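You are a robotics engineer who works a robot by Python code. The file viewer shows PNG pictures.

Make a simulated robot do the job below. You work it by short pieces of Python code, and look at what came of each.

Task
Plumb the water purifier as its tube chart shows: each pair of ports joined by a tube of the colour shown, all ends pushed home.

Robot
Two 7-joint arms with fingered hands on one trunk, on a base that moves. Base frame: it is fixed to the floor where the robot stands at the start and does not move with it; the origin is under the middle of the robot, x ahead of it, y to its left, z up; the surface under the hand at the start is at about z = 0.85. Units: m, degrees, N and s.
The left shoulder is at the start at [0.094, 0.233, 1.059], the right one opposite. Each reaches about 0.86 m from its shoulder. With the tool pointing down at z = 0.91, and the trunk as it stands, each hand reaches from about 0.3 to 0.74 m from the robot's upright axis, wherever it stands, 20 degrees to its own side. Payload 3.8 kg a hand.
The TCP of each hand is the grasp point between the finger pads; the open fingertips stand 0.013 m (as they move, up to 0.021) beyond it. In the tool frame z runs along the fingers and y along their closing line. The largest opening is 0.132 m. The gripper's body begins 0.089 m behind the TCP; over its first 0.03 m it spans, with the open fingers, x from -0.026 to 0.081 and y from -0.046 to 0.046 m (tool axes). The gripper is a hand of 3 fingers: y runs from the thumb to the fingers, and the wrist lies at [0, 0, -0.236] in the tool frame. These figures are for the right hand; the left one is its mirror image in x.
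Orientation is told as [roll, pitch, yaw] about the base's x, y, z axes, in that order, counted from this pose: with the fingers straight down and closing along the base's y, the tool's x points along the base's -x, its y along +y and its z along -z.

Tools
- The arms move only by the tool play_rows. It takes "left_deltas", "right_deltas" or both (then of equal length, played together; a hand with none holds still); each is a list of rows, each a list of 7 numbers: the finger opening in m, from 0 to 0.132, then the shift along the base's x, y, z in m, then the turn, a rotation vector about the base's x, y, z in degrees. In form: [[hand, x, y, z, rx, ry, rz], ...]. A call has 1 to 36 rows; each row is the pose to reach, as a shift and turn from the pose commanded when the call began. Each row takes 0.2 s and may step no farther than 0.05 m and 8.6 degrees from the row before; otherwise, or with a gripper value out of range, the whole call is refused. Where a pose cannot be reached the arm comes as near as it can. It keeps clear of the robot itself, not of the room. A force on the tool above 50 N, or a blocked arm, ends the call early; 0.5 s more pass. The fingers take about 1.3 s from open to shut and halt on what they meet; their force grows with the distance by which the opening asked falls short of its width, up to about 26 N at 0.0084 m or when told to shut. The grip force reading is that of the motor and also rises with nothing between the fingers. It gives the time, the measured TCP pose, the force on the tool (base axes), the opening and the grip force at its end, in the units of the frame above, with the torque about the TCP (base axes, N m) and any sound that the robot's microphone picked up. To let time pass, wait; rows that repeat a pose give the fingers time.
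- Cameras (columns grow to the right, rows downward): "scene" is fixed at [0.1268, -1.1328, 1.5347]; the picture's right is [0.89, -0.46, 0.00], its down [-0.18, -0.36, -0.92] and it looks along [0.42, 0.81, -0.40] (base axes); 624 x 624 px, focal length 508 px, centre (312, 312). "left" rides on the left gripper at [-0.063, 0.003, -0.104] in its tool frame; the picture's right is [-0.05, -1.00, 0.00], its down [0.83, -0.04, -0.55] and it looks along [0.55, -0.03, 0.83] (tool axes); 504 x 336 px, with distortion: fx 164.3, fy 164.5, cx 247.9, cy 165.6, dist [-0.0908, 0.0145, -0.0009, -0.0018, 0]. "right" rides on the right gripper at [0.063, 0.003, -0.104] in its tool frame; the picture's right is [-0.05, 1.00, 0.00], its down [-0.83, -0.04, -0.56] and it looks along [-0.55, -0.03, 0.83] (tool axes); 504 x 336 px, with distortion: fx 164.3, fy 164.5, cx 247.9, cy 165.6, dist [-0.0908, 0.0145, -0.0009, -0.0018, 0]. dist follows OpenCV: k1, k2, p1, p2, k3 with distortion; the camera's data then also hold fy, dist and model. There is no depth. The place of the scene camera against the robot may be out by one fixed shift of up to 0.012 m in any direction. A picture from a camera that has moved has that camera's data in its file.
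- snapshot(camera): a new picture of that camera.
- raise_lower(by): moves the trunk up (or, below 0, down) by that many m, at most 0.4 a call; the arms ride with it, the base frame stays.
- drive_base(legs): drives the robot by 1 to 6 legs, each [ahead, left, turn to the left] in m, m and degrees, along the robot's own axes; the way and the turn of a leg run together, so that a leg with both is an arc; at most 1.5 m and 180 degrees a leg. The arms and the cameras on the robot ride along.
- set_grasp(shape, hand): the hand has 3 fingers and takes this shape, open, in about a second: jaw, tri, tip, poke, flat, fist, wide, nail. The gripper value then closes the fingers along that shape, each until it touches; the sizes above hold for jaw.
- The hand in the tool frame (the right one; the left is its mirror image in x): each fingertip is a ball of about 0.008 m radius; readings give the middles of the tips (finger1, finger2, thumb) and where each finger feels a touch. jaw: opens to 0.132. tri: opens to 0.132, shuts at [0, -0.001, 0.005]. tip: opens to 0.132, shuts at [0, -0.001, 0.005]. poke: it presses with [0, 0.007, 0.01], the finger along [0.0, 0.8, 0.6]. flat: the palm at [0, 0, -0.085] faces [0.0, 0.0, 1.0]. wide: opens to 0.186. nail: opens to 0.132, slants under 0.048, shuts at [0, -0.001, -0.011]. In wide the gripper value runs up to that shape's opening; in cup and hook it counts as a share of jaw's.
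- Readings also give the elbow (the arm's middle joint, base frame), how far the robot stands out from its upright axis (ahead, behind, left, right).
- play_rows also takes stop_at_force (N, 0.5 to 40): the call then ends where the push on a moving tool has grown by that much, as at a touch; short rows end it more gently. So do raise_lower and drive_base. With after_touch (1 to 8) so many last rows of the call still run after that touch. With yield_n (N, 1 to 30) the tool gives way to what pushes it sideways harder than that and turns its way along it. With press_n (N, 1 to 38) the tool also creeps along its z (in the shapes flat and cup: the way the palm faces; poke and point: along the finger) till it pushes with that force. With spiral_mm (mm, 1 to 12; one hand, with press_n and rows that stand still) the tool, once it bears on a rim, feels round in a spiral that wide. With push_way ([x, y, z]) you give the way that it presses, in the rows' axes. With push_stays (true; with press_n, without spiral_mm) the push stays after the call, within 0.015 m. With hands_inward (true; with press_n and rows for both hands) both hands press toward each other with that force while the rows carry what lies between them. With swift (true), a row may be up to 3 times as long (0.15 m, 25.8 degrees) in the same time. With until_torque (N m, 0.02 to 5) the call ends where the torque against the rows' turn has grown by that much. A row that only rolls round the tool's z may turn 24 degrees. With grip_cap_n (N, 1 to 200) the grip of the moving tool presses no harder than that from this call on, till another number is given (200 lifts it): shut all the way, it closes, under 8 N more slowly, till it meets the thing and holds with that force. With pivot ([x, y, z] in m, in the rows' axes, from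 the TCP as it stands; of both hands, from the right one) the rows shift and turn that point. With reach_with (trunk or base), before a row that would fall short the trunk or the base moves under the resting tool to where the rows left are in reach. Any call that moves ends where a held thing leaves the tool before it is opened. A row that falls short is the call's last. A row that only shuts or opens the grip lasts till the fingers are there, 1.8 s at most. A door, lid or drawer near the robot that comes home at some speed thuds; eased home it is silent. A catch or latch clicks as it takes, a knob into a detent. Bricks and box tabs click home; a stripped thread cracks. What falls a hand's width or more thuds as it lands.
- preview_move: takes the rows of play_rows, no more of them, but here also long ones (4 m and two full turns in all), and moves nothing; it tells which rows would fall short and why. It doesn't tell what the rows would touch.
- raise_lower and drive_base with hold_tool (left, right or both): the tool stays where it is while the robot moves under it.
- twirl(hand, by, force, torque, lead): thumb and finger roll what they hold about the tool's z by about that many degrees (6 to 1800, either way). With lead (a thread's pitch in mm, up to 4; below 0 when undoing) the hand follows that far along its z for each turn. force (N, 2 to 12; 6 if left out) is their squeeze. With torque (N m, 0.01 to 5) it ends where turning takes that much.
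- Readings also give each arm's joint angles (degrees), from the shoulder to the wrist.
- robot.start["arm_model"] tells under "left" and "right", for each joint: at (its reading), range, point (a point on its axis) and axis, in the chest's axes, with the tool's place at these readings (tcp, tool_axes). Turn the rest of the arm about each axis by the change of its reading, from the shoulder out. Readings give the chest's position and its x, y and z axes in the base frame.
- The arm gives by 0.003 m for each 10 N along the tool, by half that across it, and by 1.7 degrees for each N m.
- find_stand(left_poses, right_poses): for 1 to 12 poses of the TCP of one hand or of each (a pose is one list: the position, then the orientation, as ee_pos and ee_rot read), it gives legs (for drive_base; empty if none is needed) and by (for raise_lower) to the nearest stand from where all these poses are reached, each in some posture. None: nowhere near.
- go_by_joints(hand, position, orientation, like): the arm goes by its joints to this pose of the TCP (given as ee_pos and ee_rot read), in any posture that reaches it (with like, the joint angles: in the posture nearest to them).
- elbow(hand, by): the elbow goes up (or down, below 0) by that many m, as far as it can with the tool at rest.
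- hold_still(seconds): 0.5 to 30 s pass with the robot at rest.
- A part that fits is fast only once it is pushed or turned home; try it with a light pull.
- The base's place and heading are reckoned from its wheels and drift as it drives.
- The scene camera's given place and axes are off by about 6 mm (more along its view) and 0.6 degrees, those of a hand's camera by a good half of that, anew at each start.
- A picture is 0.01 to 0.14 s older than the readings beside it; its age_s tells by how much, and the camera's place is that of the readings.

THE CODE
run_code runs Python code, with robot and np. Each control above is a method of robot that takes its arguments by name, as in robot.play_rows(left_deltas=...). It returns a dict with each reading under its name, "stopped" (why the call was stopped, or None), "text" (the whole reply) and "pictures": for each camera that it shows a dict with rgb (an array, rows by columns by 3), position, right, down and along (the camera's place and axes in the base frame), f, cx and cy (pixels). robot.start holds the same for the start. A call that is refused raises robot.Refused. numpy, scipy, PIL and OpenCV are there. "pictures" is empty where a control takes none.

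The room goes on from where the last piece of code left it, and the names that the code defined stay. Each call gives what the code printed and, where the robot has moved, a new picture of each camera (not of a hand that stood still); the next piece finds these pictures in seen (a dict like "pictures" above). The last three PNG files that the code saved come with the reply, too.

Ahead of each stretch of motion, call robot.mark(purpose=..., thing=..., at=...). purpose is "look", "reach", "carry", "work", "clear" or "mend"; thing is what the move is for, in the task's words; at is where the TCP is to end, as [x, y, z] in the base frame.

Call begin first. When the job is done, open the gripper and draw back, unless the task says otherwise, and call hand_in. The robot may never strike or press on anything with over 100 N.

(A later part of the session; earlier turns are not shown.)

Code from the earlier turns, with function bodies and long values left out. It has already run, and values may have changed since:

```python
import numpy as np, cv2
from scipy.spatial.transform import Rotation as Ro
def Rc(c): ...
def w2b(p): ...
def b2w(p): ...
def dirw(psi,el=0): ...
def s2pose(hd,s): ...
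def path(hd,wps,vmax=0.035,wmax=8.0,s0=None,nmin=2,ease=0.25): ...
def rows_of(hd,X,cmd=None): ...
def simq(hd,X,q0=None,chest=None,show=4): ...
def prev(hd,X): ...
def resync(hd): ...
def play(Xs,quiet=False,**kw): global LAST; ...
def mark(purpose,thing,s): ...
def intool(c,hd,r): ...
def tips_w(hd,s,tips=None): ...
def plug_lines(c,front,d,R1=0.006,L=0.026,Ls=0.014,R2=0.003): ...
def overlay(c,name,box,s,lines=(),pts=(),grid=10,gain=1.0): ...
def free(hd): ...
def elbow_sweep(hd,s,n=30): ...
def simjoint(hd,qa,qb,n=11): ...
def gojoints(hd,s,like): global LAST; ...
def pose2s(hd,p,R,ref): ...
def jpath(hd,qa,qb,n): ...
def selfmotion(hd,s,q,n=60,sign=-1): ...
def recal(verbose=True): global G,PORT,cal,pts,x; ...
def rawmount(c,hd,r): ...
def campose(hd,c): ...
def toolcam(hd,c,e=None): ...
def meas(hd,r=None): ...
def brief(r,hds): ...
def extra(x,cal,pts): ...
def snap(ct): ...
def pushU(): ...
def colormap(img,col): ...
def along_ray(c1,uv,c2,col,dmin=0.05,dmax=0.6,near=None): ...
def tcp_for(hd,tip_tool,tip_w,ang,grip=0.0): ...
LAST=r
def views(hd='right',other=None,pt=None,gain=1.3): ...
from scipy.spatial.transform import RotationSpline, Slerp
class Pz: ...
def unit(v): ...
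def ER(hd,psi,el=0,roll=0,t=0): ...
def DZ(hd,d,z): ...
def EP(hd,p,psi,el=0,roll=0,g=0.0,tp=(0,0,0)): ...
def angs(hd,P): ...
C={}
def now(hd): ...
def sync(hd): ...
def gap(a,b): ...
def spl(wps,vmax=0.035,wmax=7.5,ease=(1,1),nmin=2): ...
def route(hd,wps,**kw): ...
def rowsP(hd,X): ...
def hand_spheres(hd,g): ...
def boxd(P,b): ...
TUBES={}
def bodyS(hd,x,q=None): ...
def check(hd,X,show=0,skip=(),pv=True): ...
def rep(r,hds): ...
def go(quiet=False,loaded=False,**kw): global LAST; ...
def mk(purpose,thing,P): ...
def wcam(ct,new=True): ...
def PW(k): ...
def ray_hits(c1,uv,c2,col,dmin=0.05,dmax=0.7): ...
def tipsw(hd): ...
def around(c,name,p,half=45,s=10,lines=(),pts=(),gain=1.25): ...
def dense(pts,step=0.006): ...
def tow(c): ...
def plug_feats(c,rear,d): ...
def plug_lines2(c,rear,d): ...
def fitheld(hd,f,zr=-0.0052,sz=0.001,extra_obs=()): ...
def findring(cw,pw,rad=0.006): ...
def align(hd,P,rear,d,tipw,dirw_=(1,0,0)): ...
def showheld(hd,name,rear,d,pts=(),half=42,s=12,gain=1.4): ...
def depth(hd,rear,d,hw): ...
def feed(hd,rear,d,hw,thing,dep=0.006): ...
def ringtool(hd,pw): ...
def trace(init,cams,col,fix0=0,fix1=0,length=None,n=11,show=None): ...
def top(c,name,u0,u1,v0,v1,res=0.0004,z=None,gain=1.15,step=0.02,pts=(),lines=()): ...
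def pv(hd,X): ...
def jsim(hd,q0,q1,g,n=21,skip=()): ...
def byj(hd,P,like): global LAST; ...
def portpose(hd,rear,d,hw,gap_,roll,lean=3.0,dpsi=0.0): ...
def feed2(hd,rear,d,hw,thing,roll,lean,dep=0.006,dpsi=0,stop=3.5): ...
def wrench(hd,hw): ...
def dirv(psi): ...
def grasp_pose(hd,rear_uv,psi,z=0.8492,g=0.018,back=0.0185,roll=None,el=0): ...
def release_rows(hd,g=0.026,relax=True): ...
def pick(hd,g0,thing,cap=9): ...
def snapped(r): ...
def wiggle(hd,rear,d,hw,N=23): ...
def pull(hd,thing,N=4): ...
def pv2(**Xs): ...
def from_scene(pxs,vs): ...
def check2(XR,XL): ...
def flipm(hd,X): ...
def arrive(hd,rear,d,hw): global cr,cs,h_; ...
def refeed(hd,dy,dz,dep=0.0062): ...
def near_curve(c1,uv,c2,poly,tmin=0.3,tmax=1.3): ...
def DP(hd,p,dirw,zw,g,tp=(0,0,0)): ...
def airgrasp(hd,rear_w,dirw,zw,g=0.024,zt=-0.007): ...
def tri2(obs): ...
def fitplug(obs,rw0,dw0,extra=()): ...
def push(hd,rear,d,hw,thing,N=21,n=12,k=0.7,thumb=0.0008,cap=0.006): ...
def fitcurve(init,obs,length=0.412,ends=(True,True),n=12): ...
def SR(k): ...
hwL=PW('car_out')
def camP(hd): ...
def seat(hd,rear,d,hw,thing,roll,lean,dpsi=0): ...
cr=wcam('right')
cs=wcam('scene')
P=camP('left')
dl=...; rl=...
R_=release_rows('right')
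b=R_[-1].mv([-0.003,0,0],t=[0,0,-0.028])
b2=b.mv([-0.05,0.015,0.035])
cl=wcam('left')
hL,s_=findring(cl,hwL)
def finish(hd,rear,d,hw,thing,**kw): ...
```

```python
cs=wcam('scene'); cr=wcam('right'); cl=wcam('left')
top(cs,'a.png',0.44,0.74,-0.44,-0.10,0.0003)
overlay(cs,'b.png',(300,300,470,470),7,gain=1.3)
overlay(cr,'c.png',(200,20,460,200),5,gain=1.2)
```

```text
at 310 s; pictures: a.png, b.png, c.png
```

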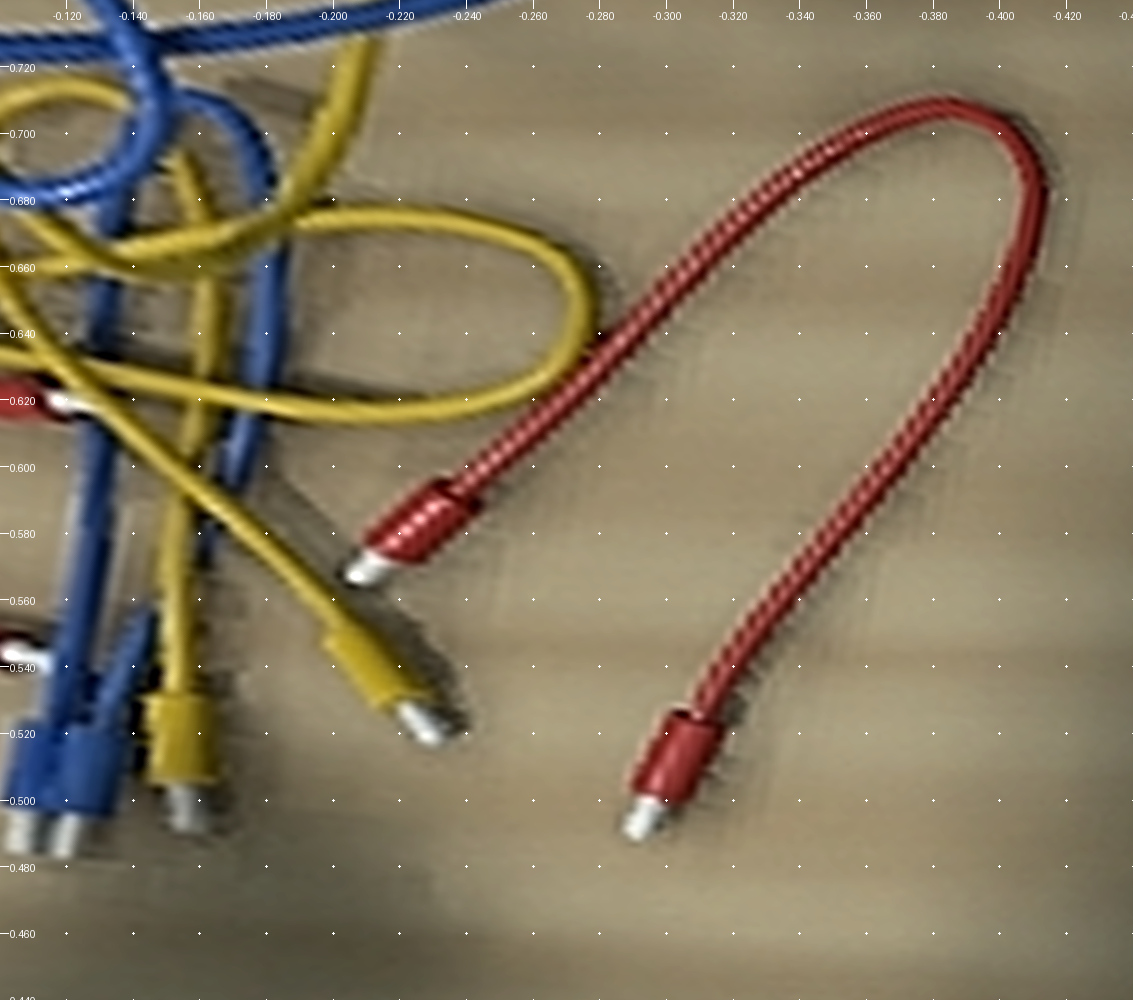

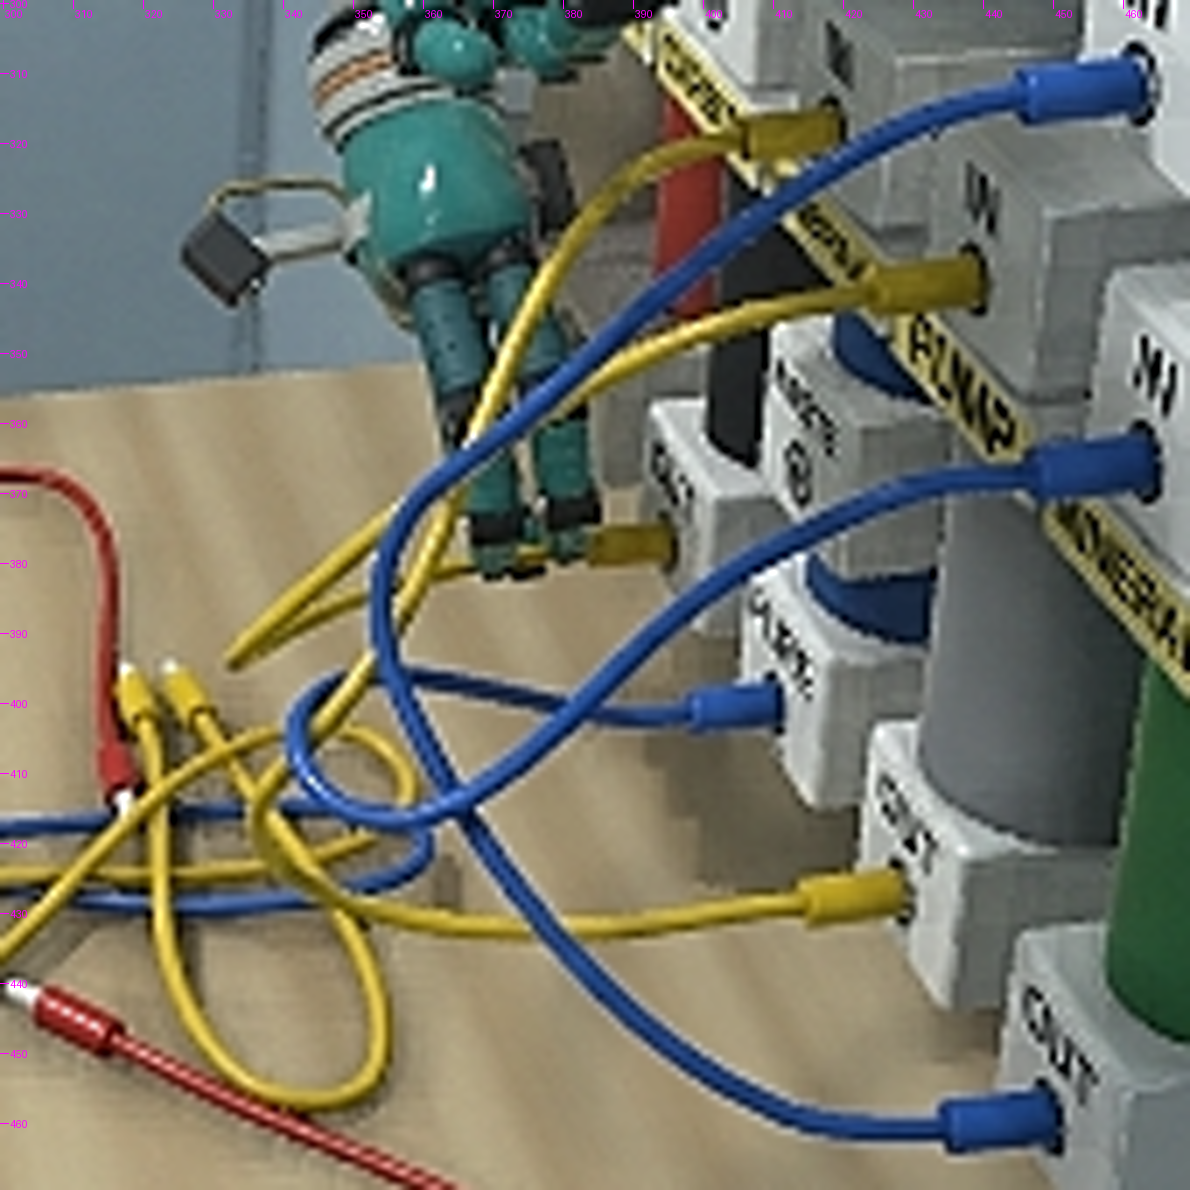

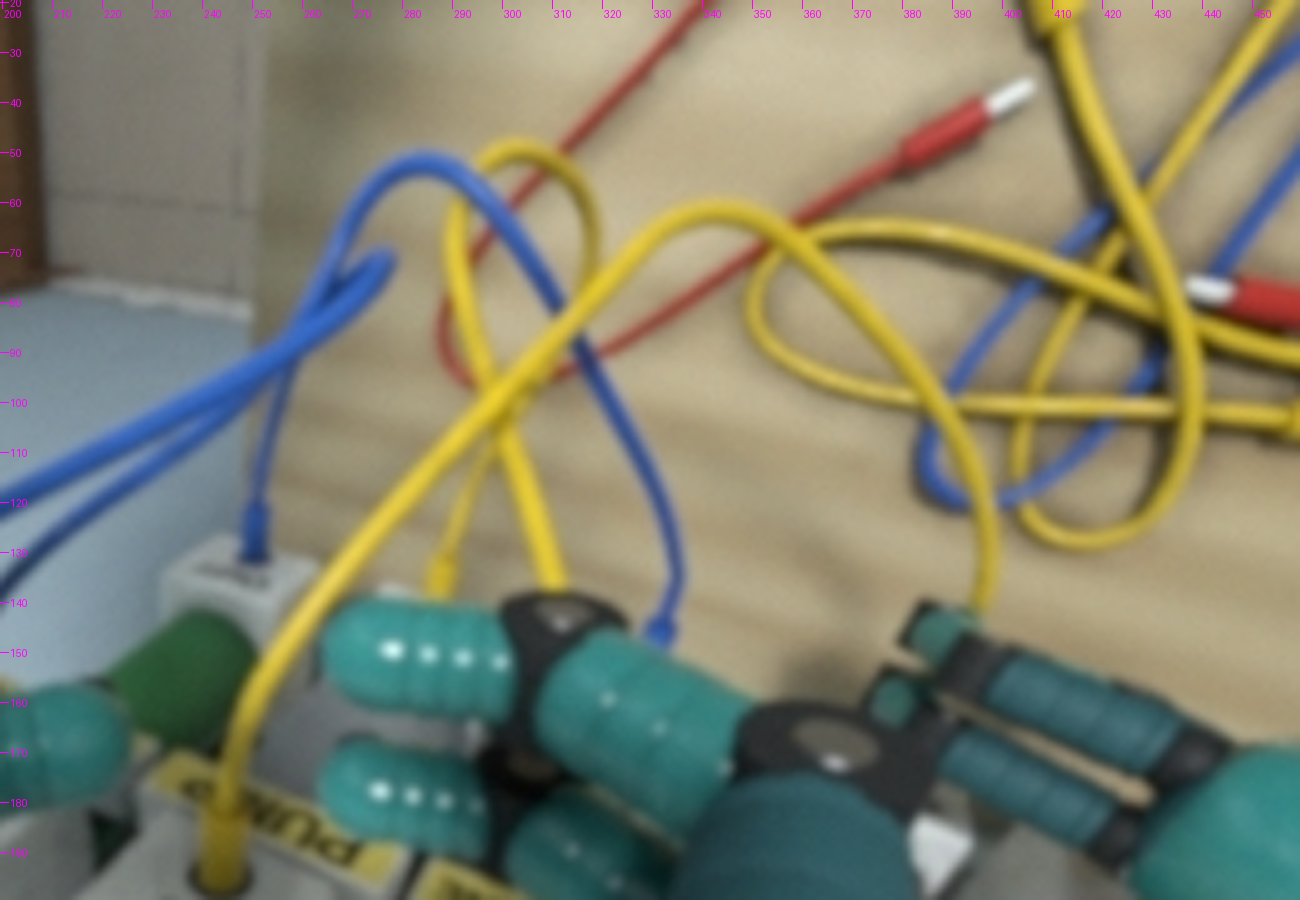

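```python
TUBES['Y2']=fitcurve([SR('car_out'),[0.68,-0.19,0.975],[0.61,-0.255,1.0],[0.63,-0.30,1.07],[0.69,-0.34,1.13],SR('pump_in')],
  [(cs,[(362,381),(345,387),(333,394),(345,381),(353,374),(385,353),(405,344)],1),(cr,[(396,138),(396,120),(385,95),(362,69),(343,62),(325,73),(300,98),(270,130),(250,160)],1.5),(cl,[(254,140),(238,105),(190,60),(130,25),(95,5)],3)])
th='red tube (MEMBRANE WASTE - RESTRICTOR IN), first end'
hv=grasp_pose('right',(0.525,-0.309),150,z=0.875,g=0.018)
w1=EP('right',[0.57,-0.33,1.17],35,0,-12,0.024); w2=EP('right',[0.505,-0.335,1.03],90,0,0,0.022); w3=EP('right',[0.515,-0.32,0.905],130,0,0,0.02)
XR=route('right',[w1,w2,w3,hv]); check('right',XR,show=5,pv=False); flipm('right',XR)
R_=release_rows('left'); o=R_[-1]; b=o.mv([-0.003,0,0],t=[0,0,-0.03])
wl=DP('left',[0.565,-0.075,0.99],[0.35,0.05,-0.93],[-0.2,-0.95,-0.15],0.026); l1=Pz([0.655,-0.11,1.0],Slerp([0,1],Ro.from_matrix([o.R,wl.R]))(0.35).as_matrix(),0.026)
XL=R_+spl([o,b,l1,wl],wmax=6); check('left',XL,show=5,pv=False); check2(XR,XL); t=pv2(right=XR,left=XL); print(t[:200])
if t.startswith('every'):
    mk('reach',th,hv); r=go(right=XR,left=XL)
    cr=wcam('right'); f=top(cr,'a.png',0.46,0.61,-0.40,-0.24,0.00016,step=0.01,pts=tipsw('right')+[now('right').p])
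```

```text
cost 7.3 [[0.753, -0.173, 0.968], [0.715, -0.171, 0.966], [0.681, -0.188, 0.971], [0.656, -0.214, 0.984], [0.635, -0.241, 1.001], [0.617, -0.273, 1.009], [0.62, -0.298, 1.038], [0.639, -0.311, 1.068], [0.661, -0.324, 1.096], [0.686, -0.338, 1.121], [0.716, -0.348, 1.142], [0.753, -0.354, 1.149]]
   0 [141, 47, -108, 85, 113, -104, -46] 0.0
   5 [133, 71, -88, 117, 117, -96, -59] 0.0
   10 [117, 78, -82, 133, 113, -85, -88] 0.0
   15 [99, 73, -85, 136, 94, -77, -119] 0.0
   20 [92, 64, -91, 127, 85, -73, -155] 0.0
   21 [93, 63, -91, 126, 85, -73, -158] 0.0
right rows 22 margin 8 ikerr 0.0 q end [93, 63, -91, 126, 85, -73, -158] {'table': (0.027, 21, 18), 'Y1': (-0.002, 21, 37), 'B3': (0.027, 19, 37)}
flip margin 34 at 11
   0 [109, 46, -108, 84, -26, 30, 103] 0.0
   5 [104, 59, -100, 92, -25, 41, 112] 0.0
   10 [94, 67, -96, 98, -12, 47, 120] 0.0
   15 [85, 71, -95, 103, 3, 52, 125] 0.0
   18 [81, 72, -96, 105, 10, 53, 126] 0.0
left rows 19 margin 39 ikerr 0.0 q end [81, 72, -96, 105, 10, 53, 126] {'unit': (0.008, 0, 39), 'Y2': (0.0, 0, 18)}
arm gap min 0.173 at 0
every row is in reach
left fingertips at the last pose, as now bent (base frame): [[0.525, -0.219, 1.003], [0.533, -0.22, 0.98], [0.516, -0.21, 0.986]]
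right fingertips at the last pose, as now bent (
left t 315.8 p [ 0.5623 -0.0764  0.9883] ang [  6.5 -69.  -69.9] err [-2.7 -1.4 -1.7] F [ 0.3 -0.4 -0.7] Fm  w 0.0267 gf 0.0 q [88, 71, -105, 105, 16, 53, 120]
right t 315.8 p [ 0.5392 -0.3184  0.8741] ang [150.1  -0.1   1.8] err [-1.8 -0.1 -0.9] F [ 0.6 -0.3  0.4] Fm  w 0.0185 gf 0.2 q [107, 62, -108, 126, 88, -62, -157]
at 316 s; pictures: scene, right, left, a.png
```

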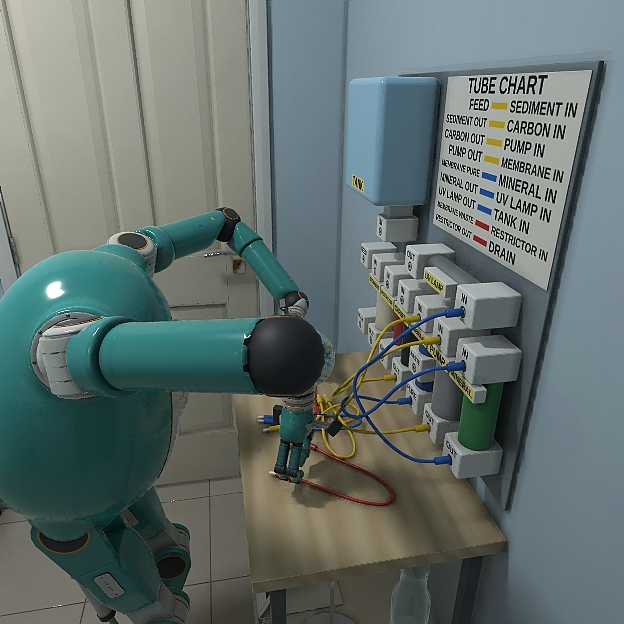

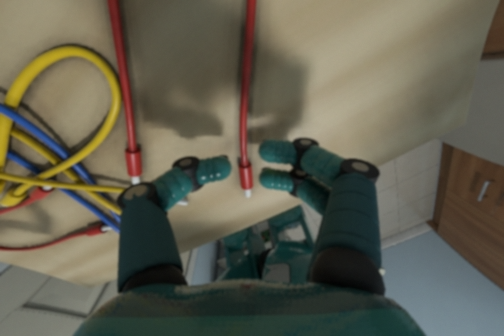

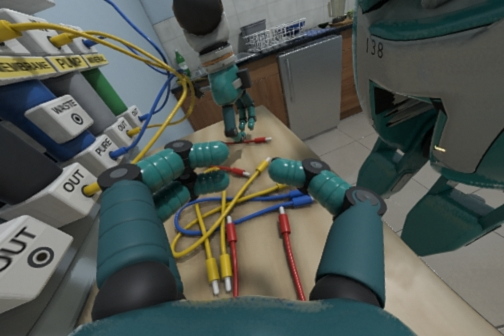

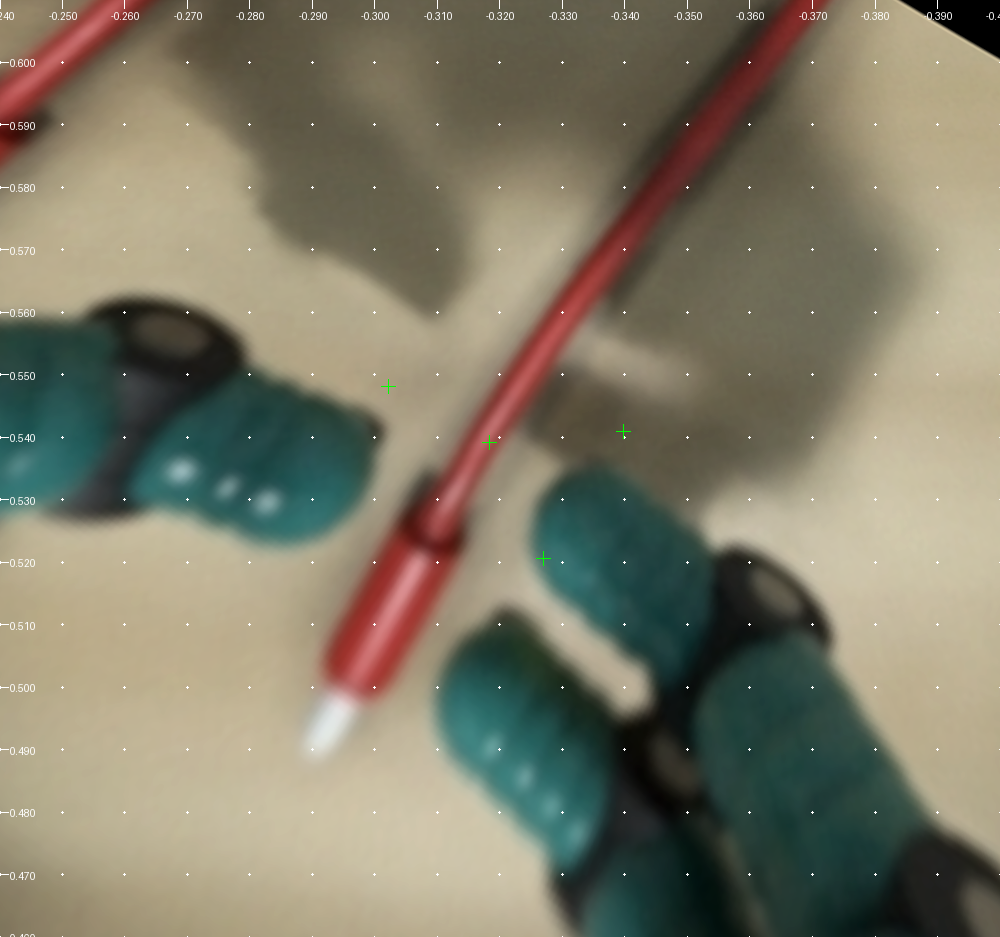

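```python
hd='right'; r=pick(hd,grasp_pose(hd,(0.5248,-0.3095),150),th)
tp=np.array(LAST['right_fingertips']); print(tp[:,1])
```

```text
right t 316.9 p [ 0.5416 -0.3205  0.851 ] ang [150.1  -0.    1.8] err [ 0.8 -1.7  1.8] F [ 0.5 -0.4 -0.5] Fm  w 0.0185 gf 0.0 q [105, 60, -110, 125, 85, -59, -156]
right t 318.9 p [ 0.5408 -0.3194  0.8497] ang [150.1  -0.1   1.7] err [-0.  -0.6  0.5] F [-0.9  0.1  0.8] Fm [-0.1 -0.2  1.1] w 0.0001 gf 8.8 q [104, 60, -110, 125, 84, -59, -156]
   tips [[0.012, 0.0059, -0.0091], [-0.0119, 0.0057, -0.0107], [0.0004, -0.011, -0.0112]] touch [None, None, [0.0005, -0.0105, -0.0022]]
[ 0.0059  0.0057 -0.011 ]
at 319 s; pictures: scene, right, a.png
```

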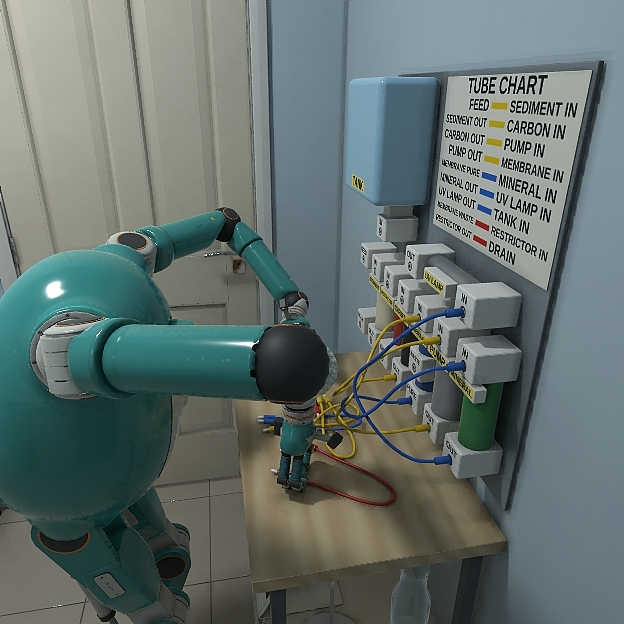

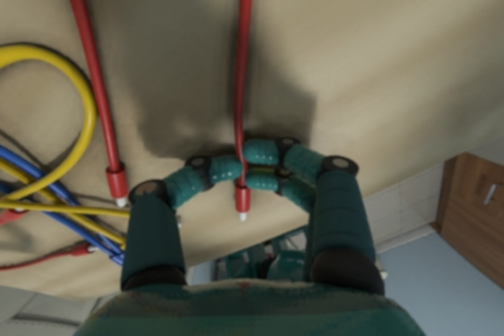

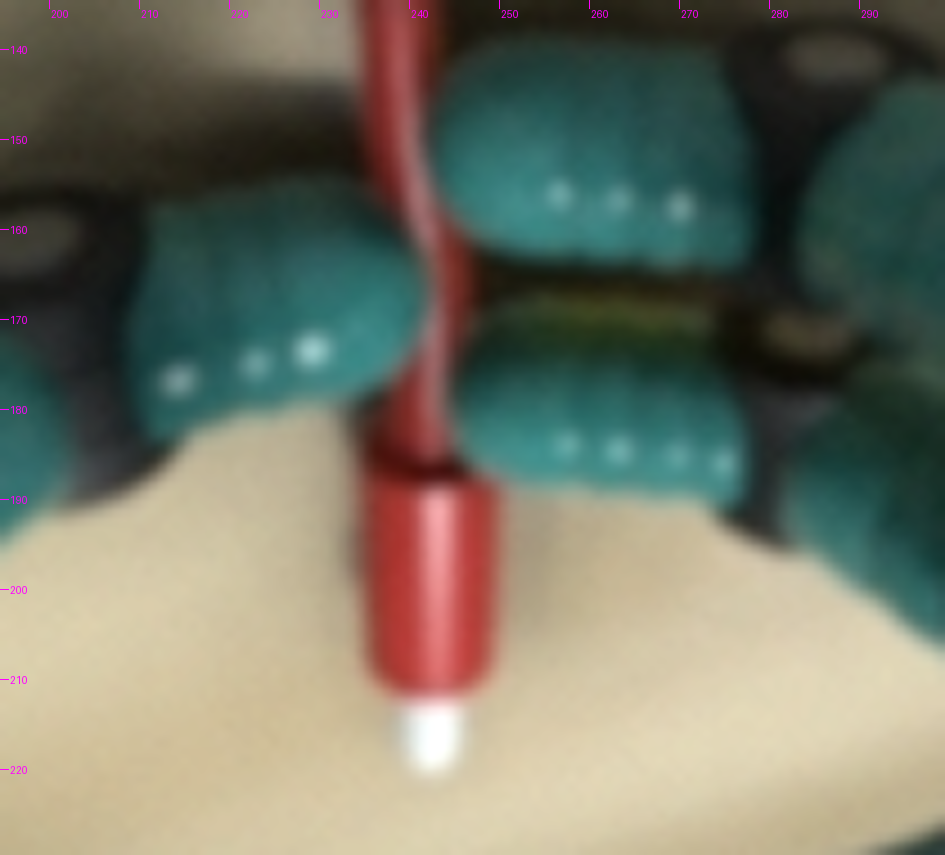

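```python
a=C[hd]; L_=[a.mv([-0.001*i*i,0,z]) for i,z in enumerate((0.004,0.012,0.02))]
k1=EP(hd,[0.515,-0.305,0.91],135,0,0,0); k2=EP(hd,[0.505,-0.29,1.04],100,0,0,0); k3=EP(hd,[0.525,-0.27,1.19],55,0,0,0); k4=EP(hd,[0.585,-0.245,1.25],10,2,0,0)
X=L_+spl([L_[-1],k1,k2,k3,k4],vmax=0.03,ease=(0,1))
if check(hd,X):
    mk('carry',th,k4); r=go(right=X)
    cs=wcam('scene'); cl=wcam('left'); cr=wcam('right')
    overlay(cs,'a.png',(220,330,360,480),7,gain=1.2); overlay(cl,'b.png',(180,0,360,200),5,gain=1.2); overlay(cr,'c.png',(150,0,350,130),6,gain=1.2)
```

```text
right rows 23 margin 10 ikerr 0.0 q end [136, 57, -81, 91, 127, -102, -33] {'table': (0.006, 0, 18), 'Y1': (0.003, 2, 37), 'B3': (0.027, 3, 37)}
   every row is in reach
right t 324.1 p [ 0.5843 -0.2447  1.2491] ang [10.   2.   0.3] err [-0.7  0.3 -0.9] F [-0.   0.1 -0.4] Fm  w 0.0001 gf 6.4 q [150, 57, -104, 91, 137, -92, -42]
   tips [[0.0125, 0.0049, -0.0089], [-0.0125, 0.0067, -0.0101], [0.0004, -0.011, -0.0112]] touch None
at 326 s; pictures: scene, right, a.png, b.png, c.png
```

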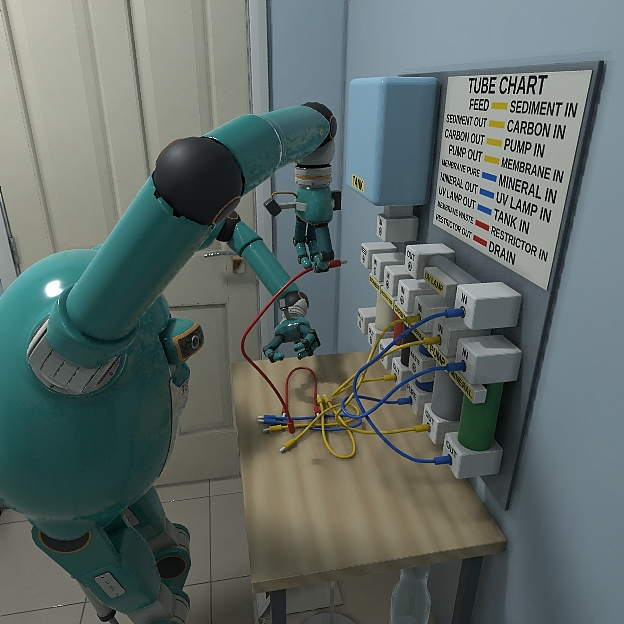

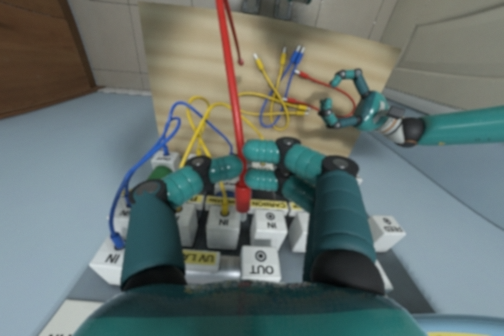

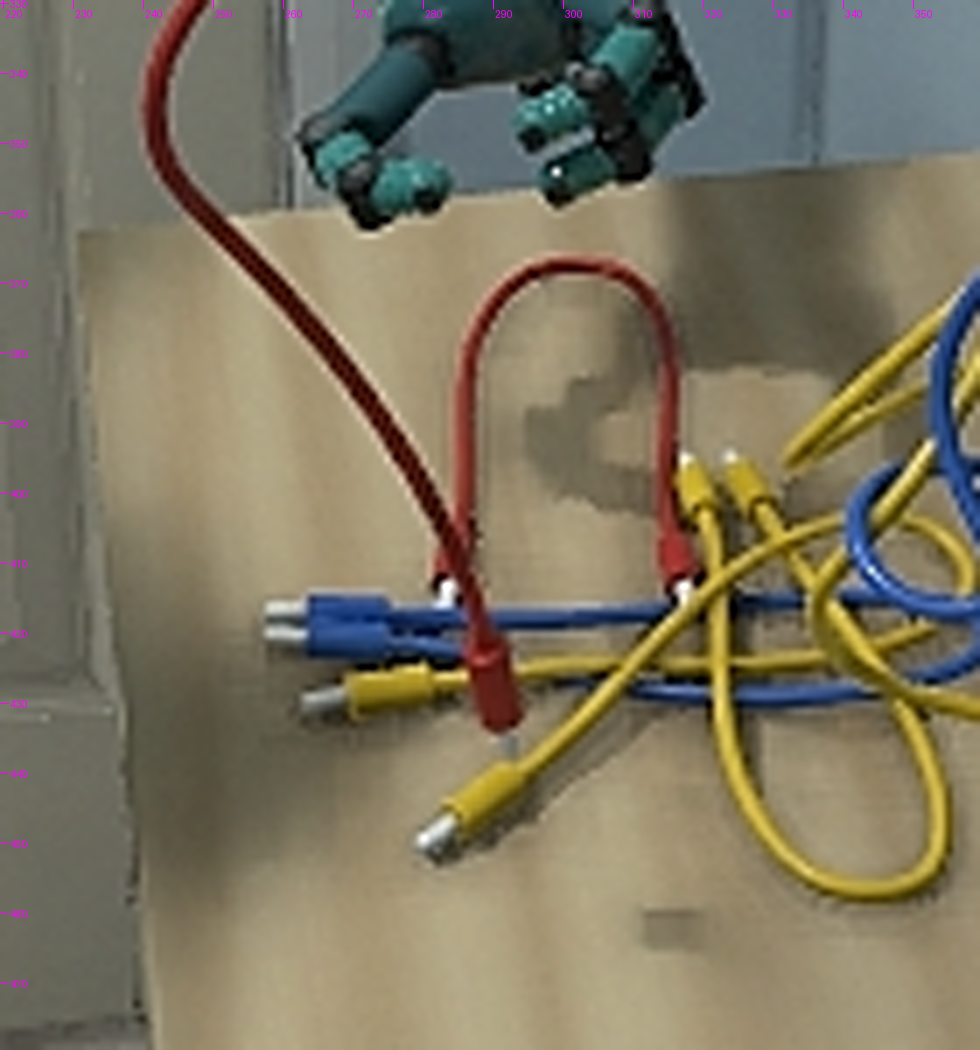

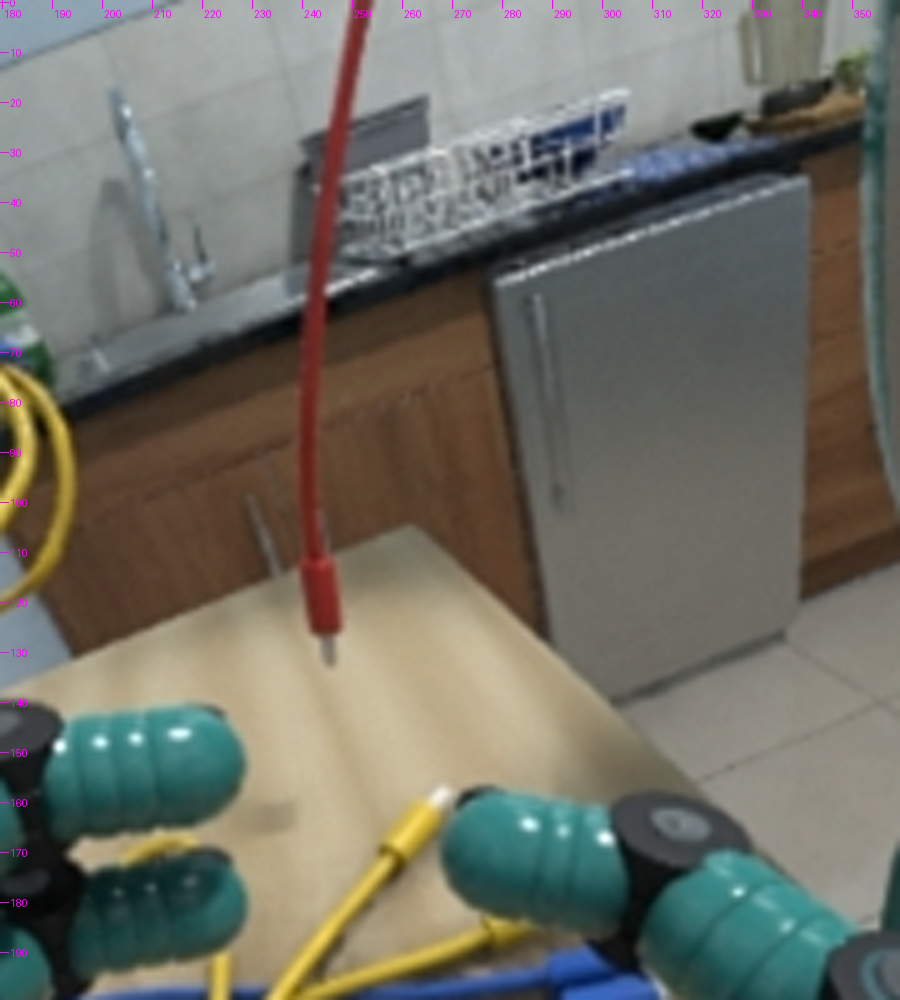

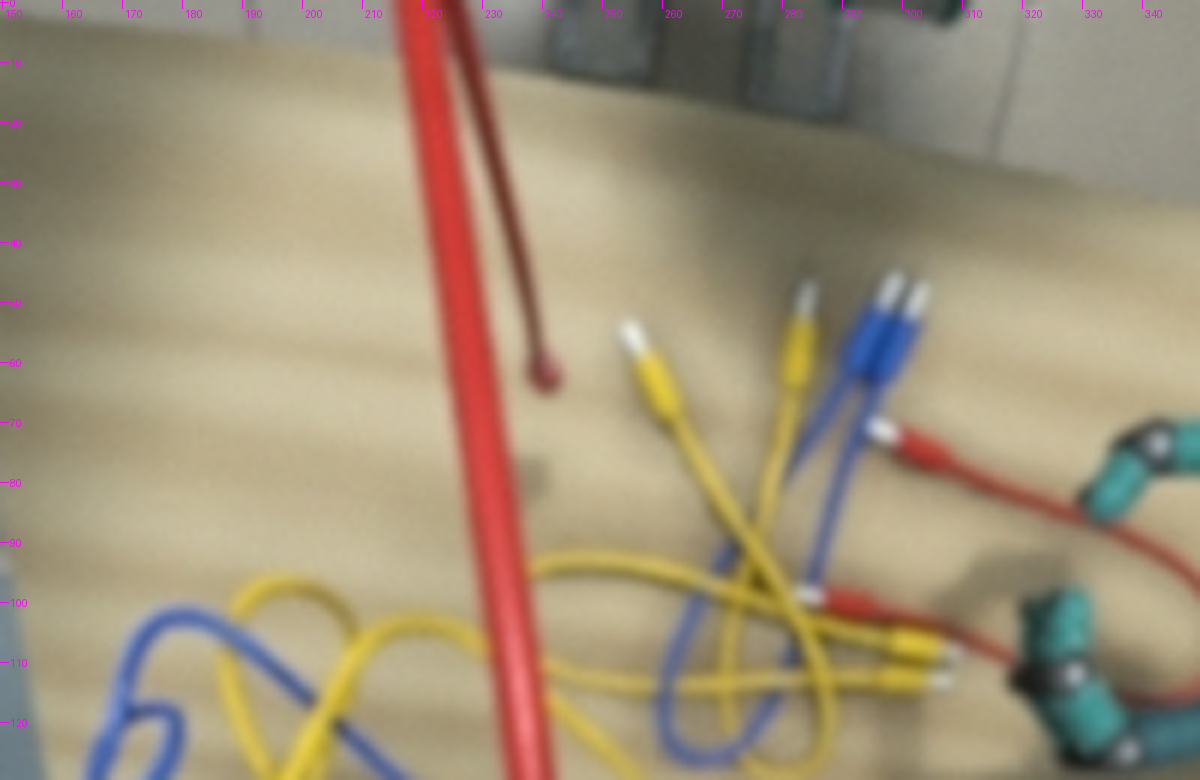

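```python
overlay(cr,'d.png',(195,130,300,230),9,gain=1.3)
rw0,_=tri2([(cs,(288.7,422.3)),(cl,(243,111.5))]); 
rw,dw=fitplug([(cs,[(289,424),(291.2,434),(292.3,438.2)],0.6),(cl,[(243,112.3),(244.6,126.3),(245.6,132.8)],0.7)],rw0,unit([0.2,0.05,-0.97]),[(cr,0,(240.3,61.2),0.8),(cr,0.0255,(241,63.5),1.2)])
dg=unit(dw+[0.06,0,0]); GL=airgrasp('left',rw,dg,[-0.2,-0.965,-0.12],g=0.024); a_=GL.mv([0,0,0],t=[0,0,-0.03])
XL=route('left',[a_,GL],vmax=0.025); check2([C['right']],XL)
thL='red tube (MEMBRANE WASTE - RESTRICTOR IN), second end'
def airlook(hd,rw,dw):
    global cs,cl,cr
    cs=wcam('scene'); cl=wcam('left'); cr=wcam('right'); c1,c2=(cl,cr) if hd=='left' else (cr,cl)
    around(c1,'b.png',rw,(50,50),9,plug_lines2(c1,rw,dw),tipsw(hd),1.2); around(c2,'c.png',rw,(35,35),12,plug_lines2(c2,rw,dw),tipsw(hd),1.2)
if check('left',XL):
    mk('reach',thL,GL); r=go(left=XL); airlook('left',rw,dw)
```

```text
plug rear [ 0.5339 -0.2638  0.95  ] dir [ 0.16  0.03 -0.99] sd [0.8 1.  0.6 1.9 2.2] res [ 1.2 -1.4  1.2 -0.9  0.9 -0.5  0.4  1.2  1.2  0.4  1.3  0.2 -2.2 -1.5 -1.6 -1.6  0.   0.1  0.  -0.   0.1]
arm gap min 0.206 at 9
left rows 10 margin 37 ikerr 0.0 q end [84, 44, -97, 105, 30, 29, 116] {}
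   every row is in reach
left t 328.3 p [ 0.5295 -0.271   0.9667] ang [  4.4 -77.1 -72.6] err [ 1.2  0.1 -0.9] F [-0.3  0.3 -0.1] Fm  w 0.0241 gf 0.1 q [83, 44, -96, 104, 29, 30, 116]
at 328 s; pictures: scene, left, d.png, b.png, c.png
```

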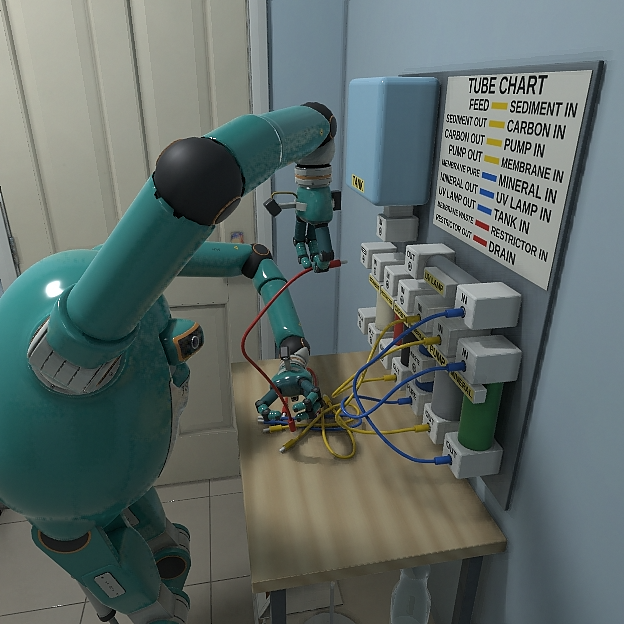

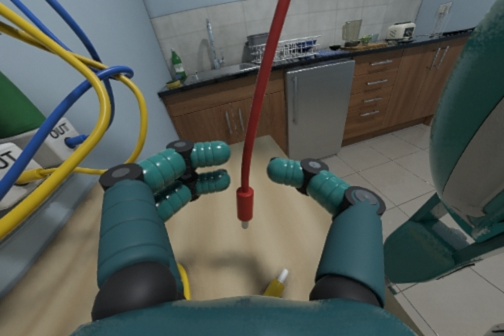

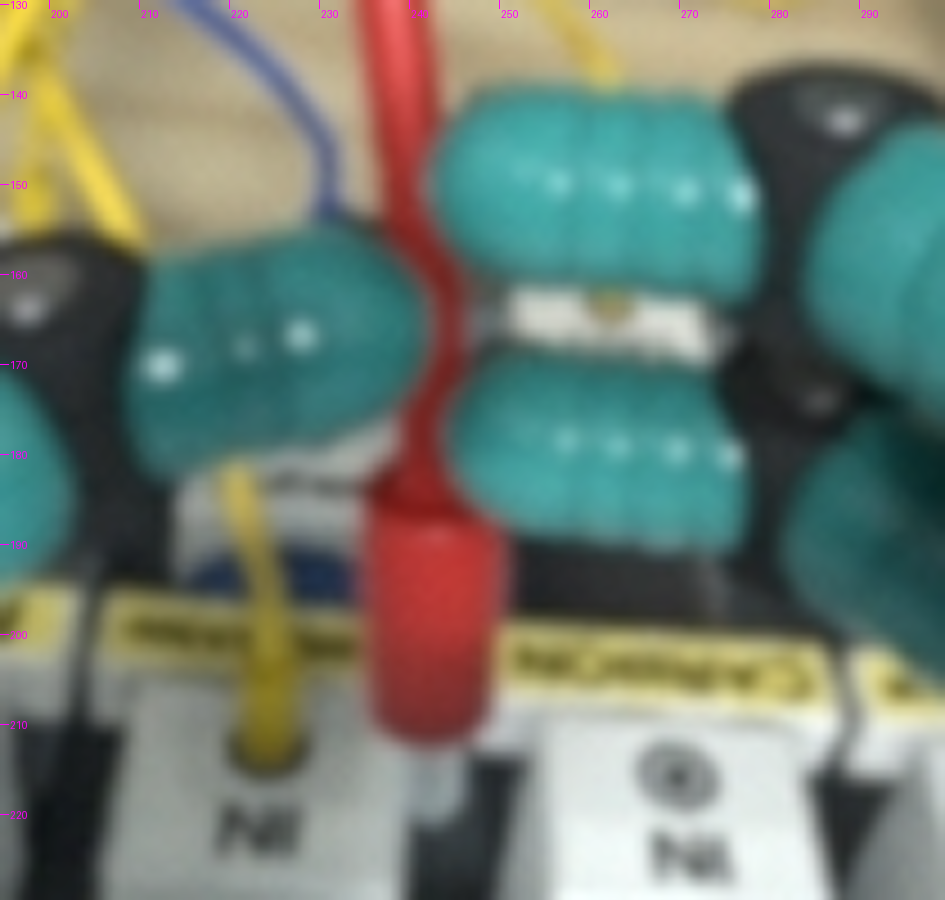

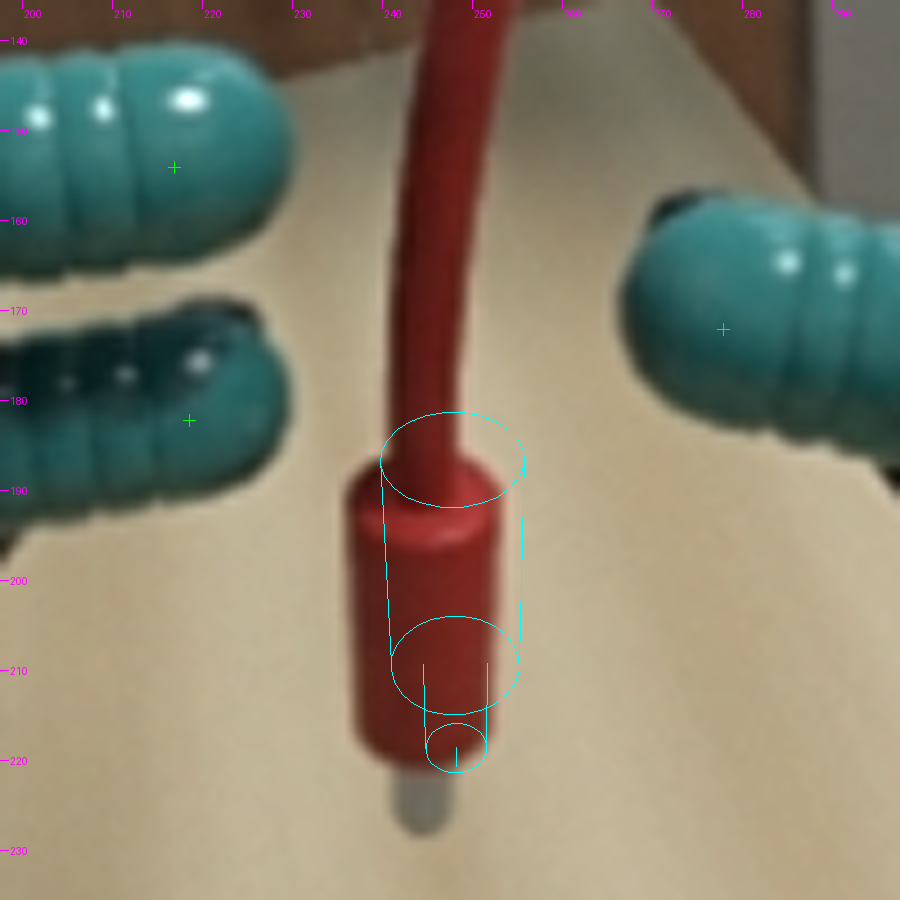

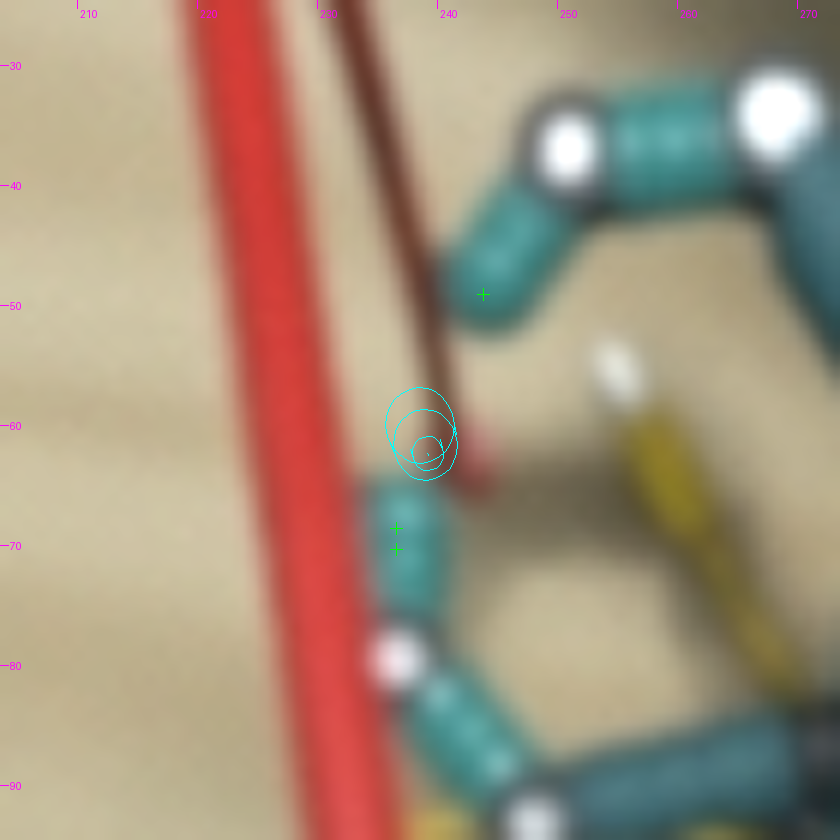

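```python
airlook('left',rw,dw); around(cs,'a.png',rw,(30,30),14,plug_lines2(cs,rw,dw),tipsw('left'),1.3)
```

```text
at 328 s; pictures: b.png, c.png, a.png
```

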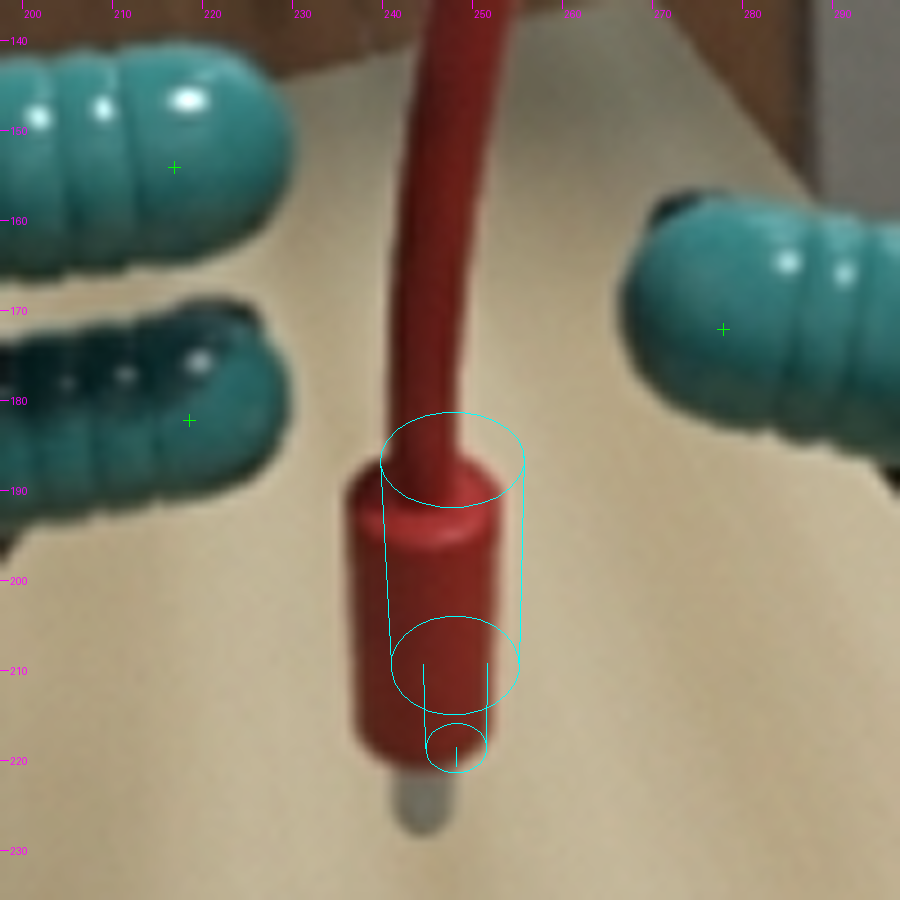

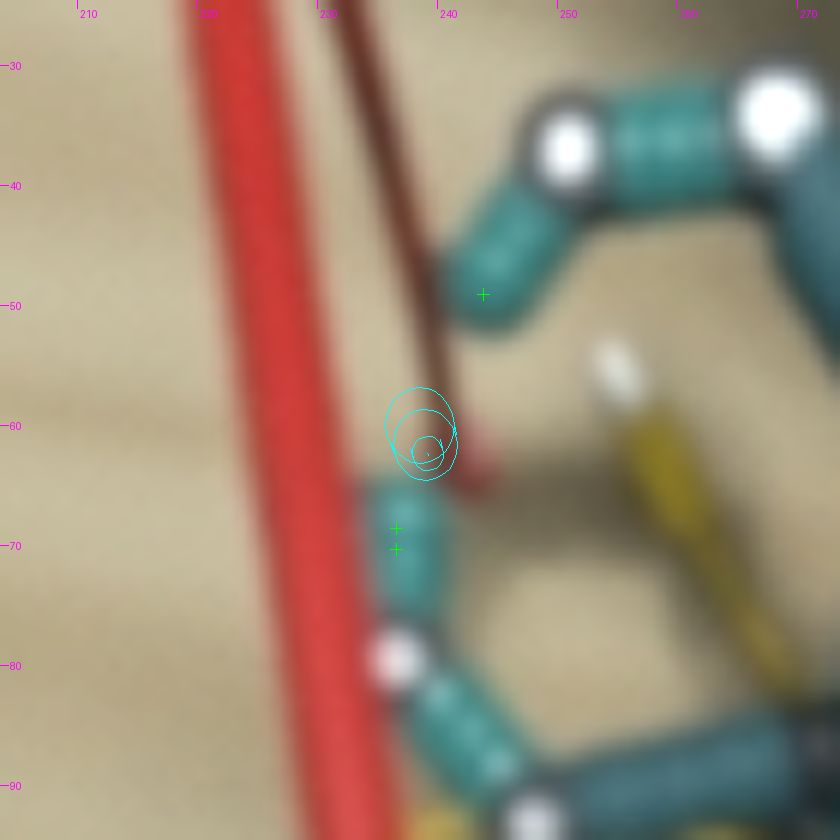

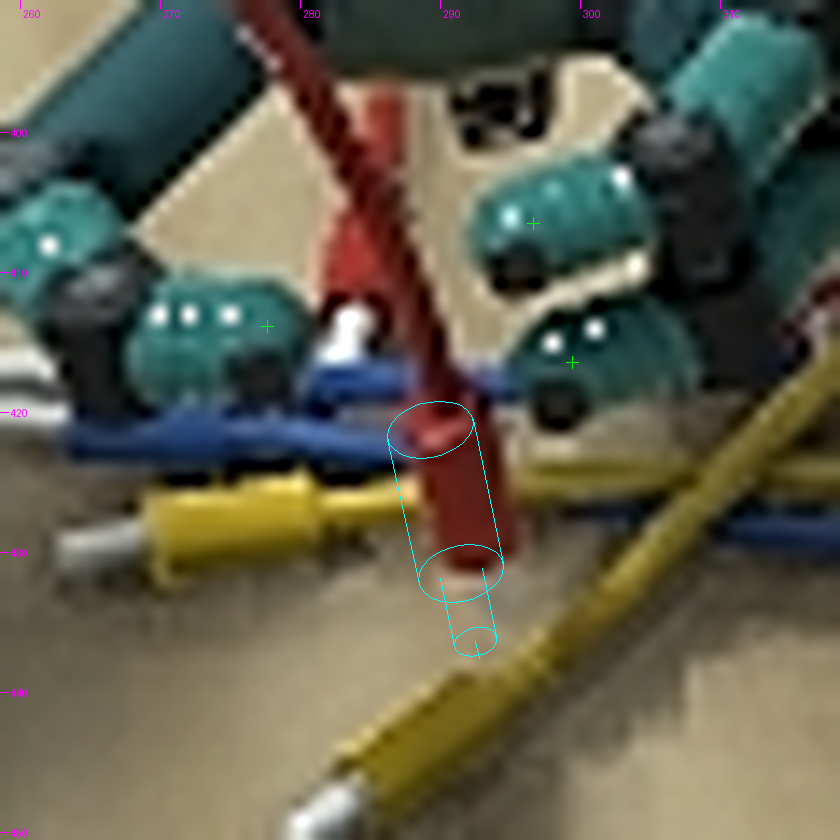

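```python
rw,dw=fitplug([(cl,[(244.6,196.2),(244.5,221.2),(244.3,228.7)],0.6),(cs,[(290.3,422.3),(292.3,431.3),None],0.7)],rw,dw,[(cr,0,(241.2,61.8),0.9),(cr,0.0255,(242.5,64),1.2)])
P=camP('left'); print((P.tool(rw)*1000).round(1),(P.R.T@dw).round(2))
C['left']=Pz(P.p,P.R,C['left'].g); dg=unit(dw+[0.06,0,0]); GL=DP('left',rw,dg,P.R[:,2],0.02,[0.0178,0,-0.0068]); print(gap(P,GL))
r=go(left=route('left',[GL],vmax=0.006,wmax=3)+[GL.mv([0,0,0],g=0)]*2,grip_cap_n=9,loaded=True)
cl=wcam('left'); overlay(cl,'a.png',(205,130,305,230),9,gain=1.4)
```

```text
plug rear [ 0.5368 -0.2597  0.9506] dir [ 0.2   0.07 -0.98] sd [0.5 0.7 0.7 1.  1. ] res [ 0.6  0.2  0.2 -0.3  0.4  0.3  1.  -1.   1.9 -0.  -1.   0.  -1.1 -0.1  0.1  0.2  0.   0.  -0.2]
[ 17.5   1.  -11.5] [ 1.   -0.03 -0.05]
(np.float64(0.003642903685884709), np.float64(3.990130424744036))
left t 330.7 p [ 0.53   -0.2669  0.9677] ang [ 16.  -74.2 -61.8] err [-0.9  0.8  0.9] F [-0.3  0.3 -0.5] Fm [-0.3  0.5 -0.2] w 0.0 gf 8.9 q [85, 46, -97, 107, 29, 25, 116]
   tips [[-0.012, 0.0056, -0.0081], [0.0121, 0.0046, -0.0102], [-0.001, -0.0142, -0.0114]] touch None
at 331 s; pictures: scene, left, a.png
```

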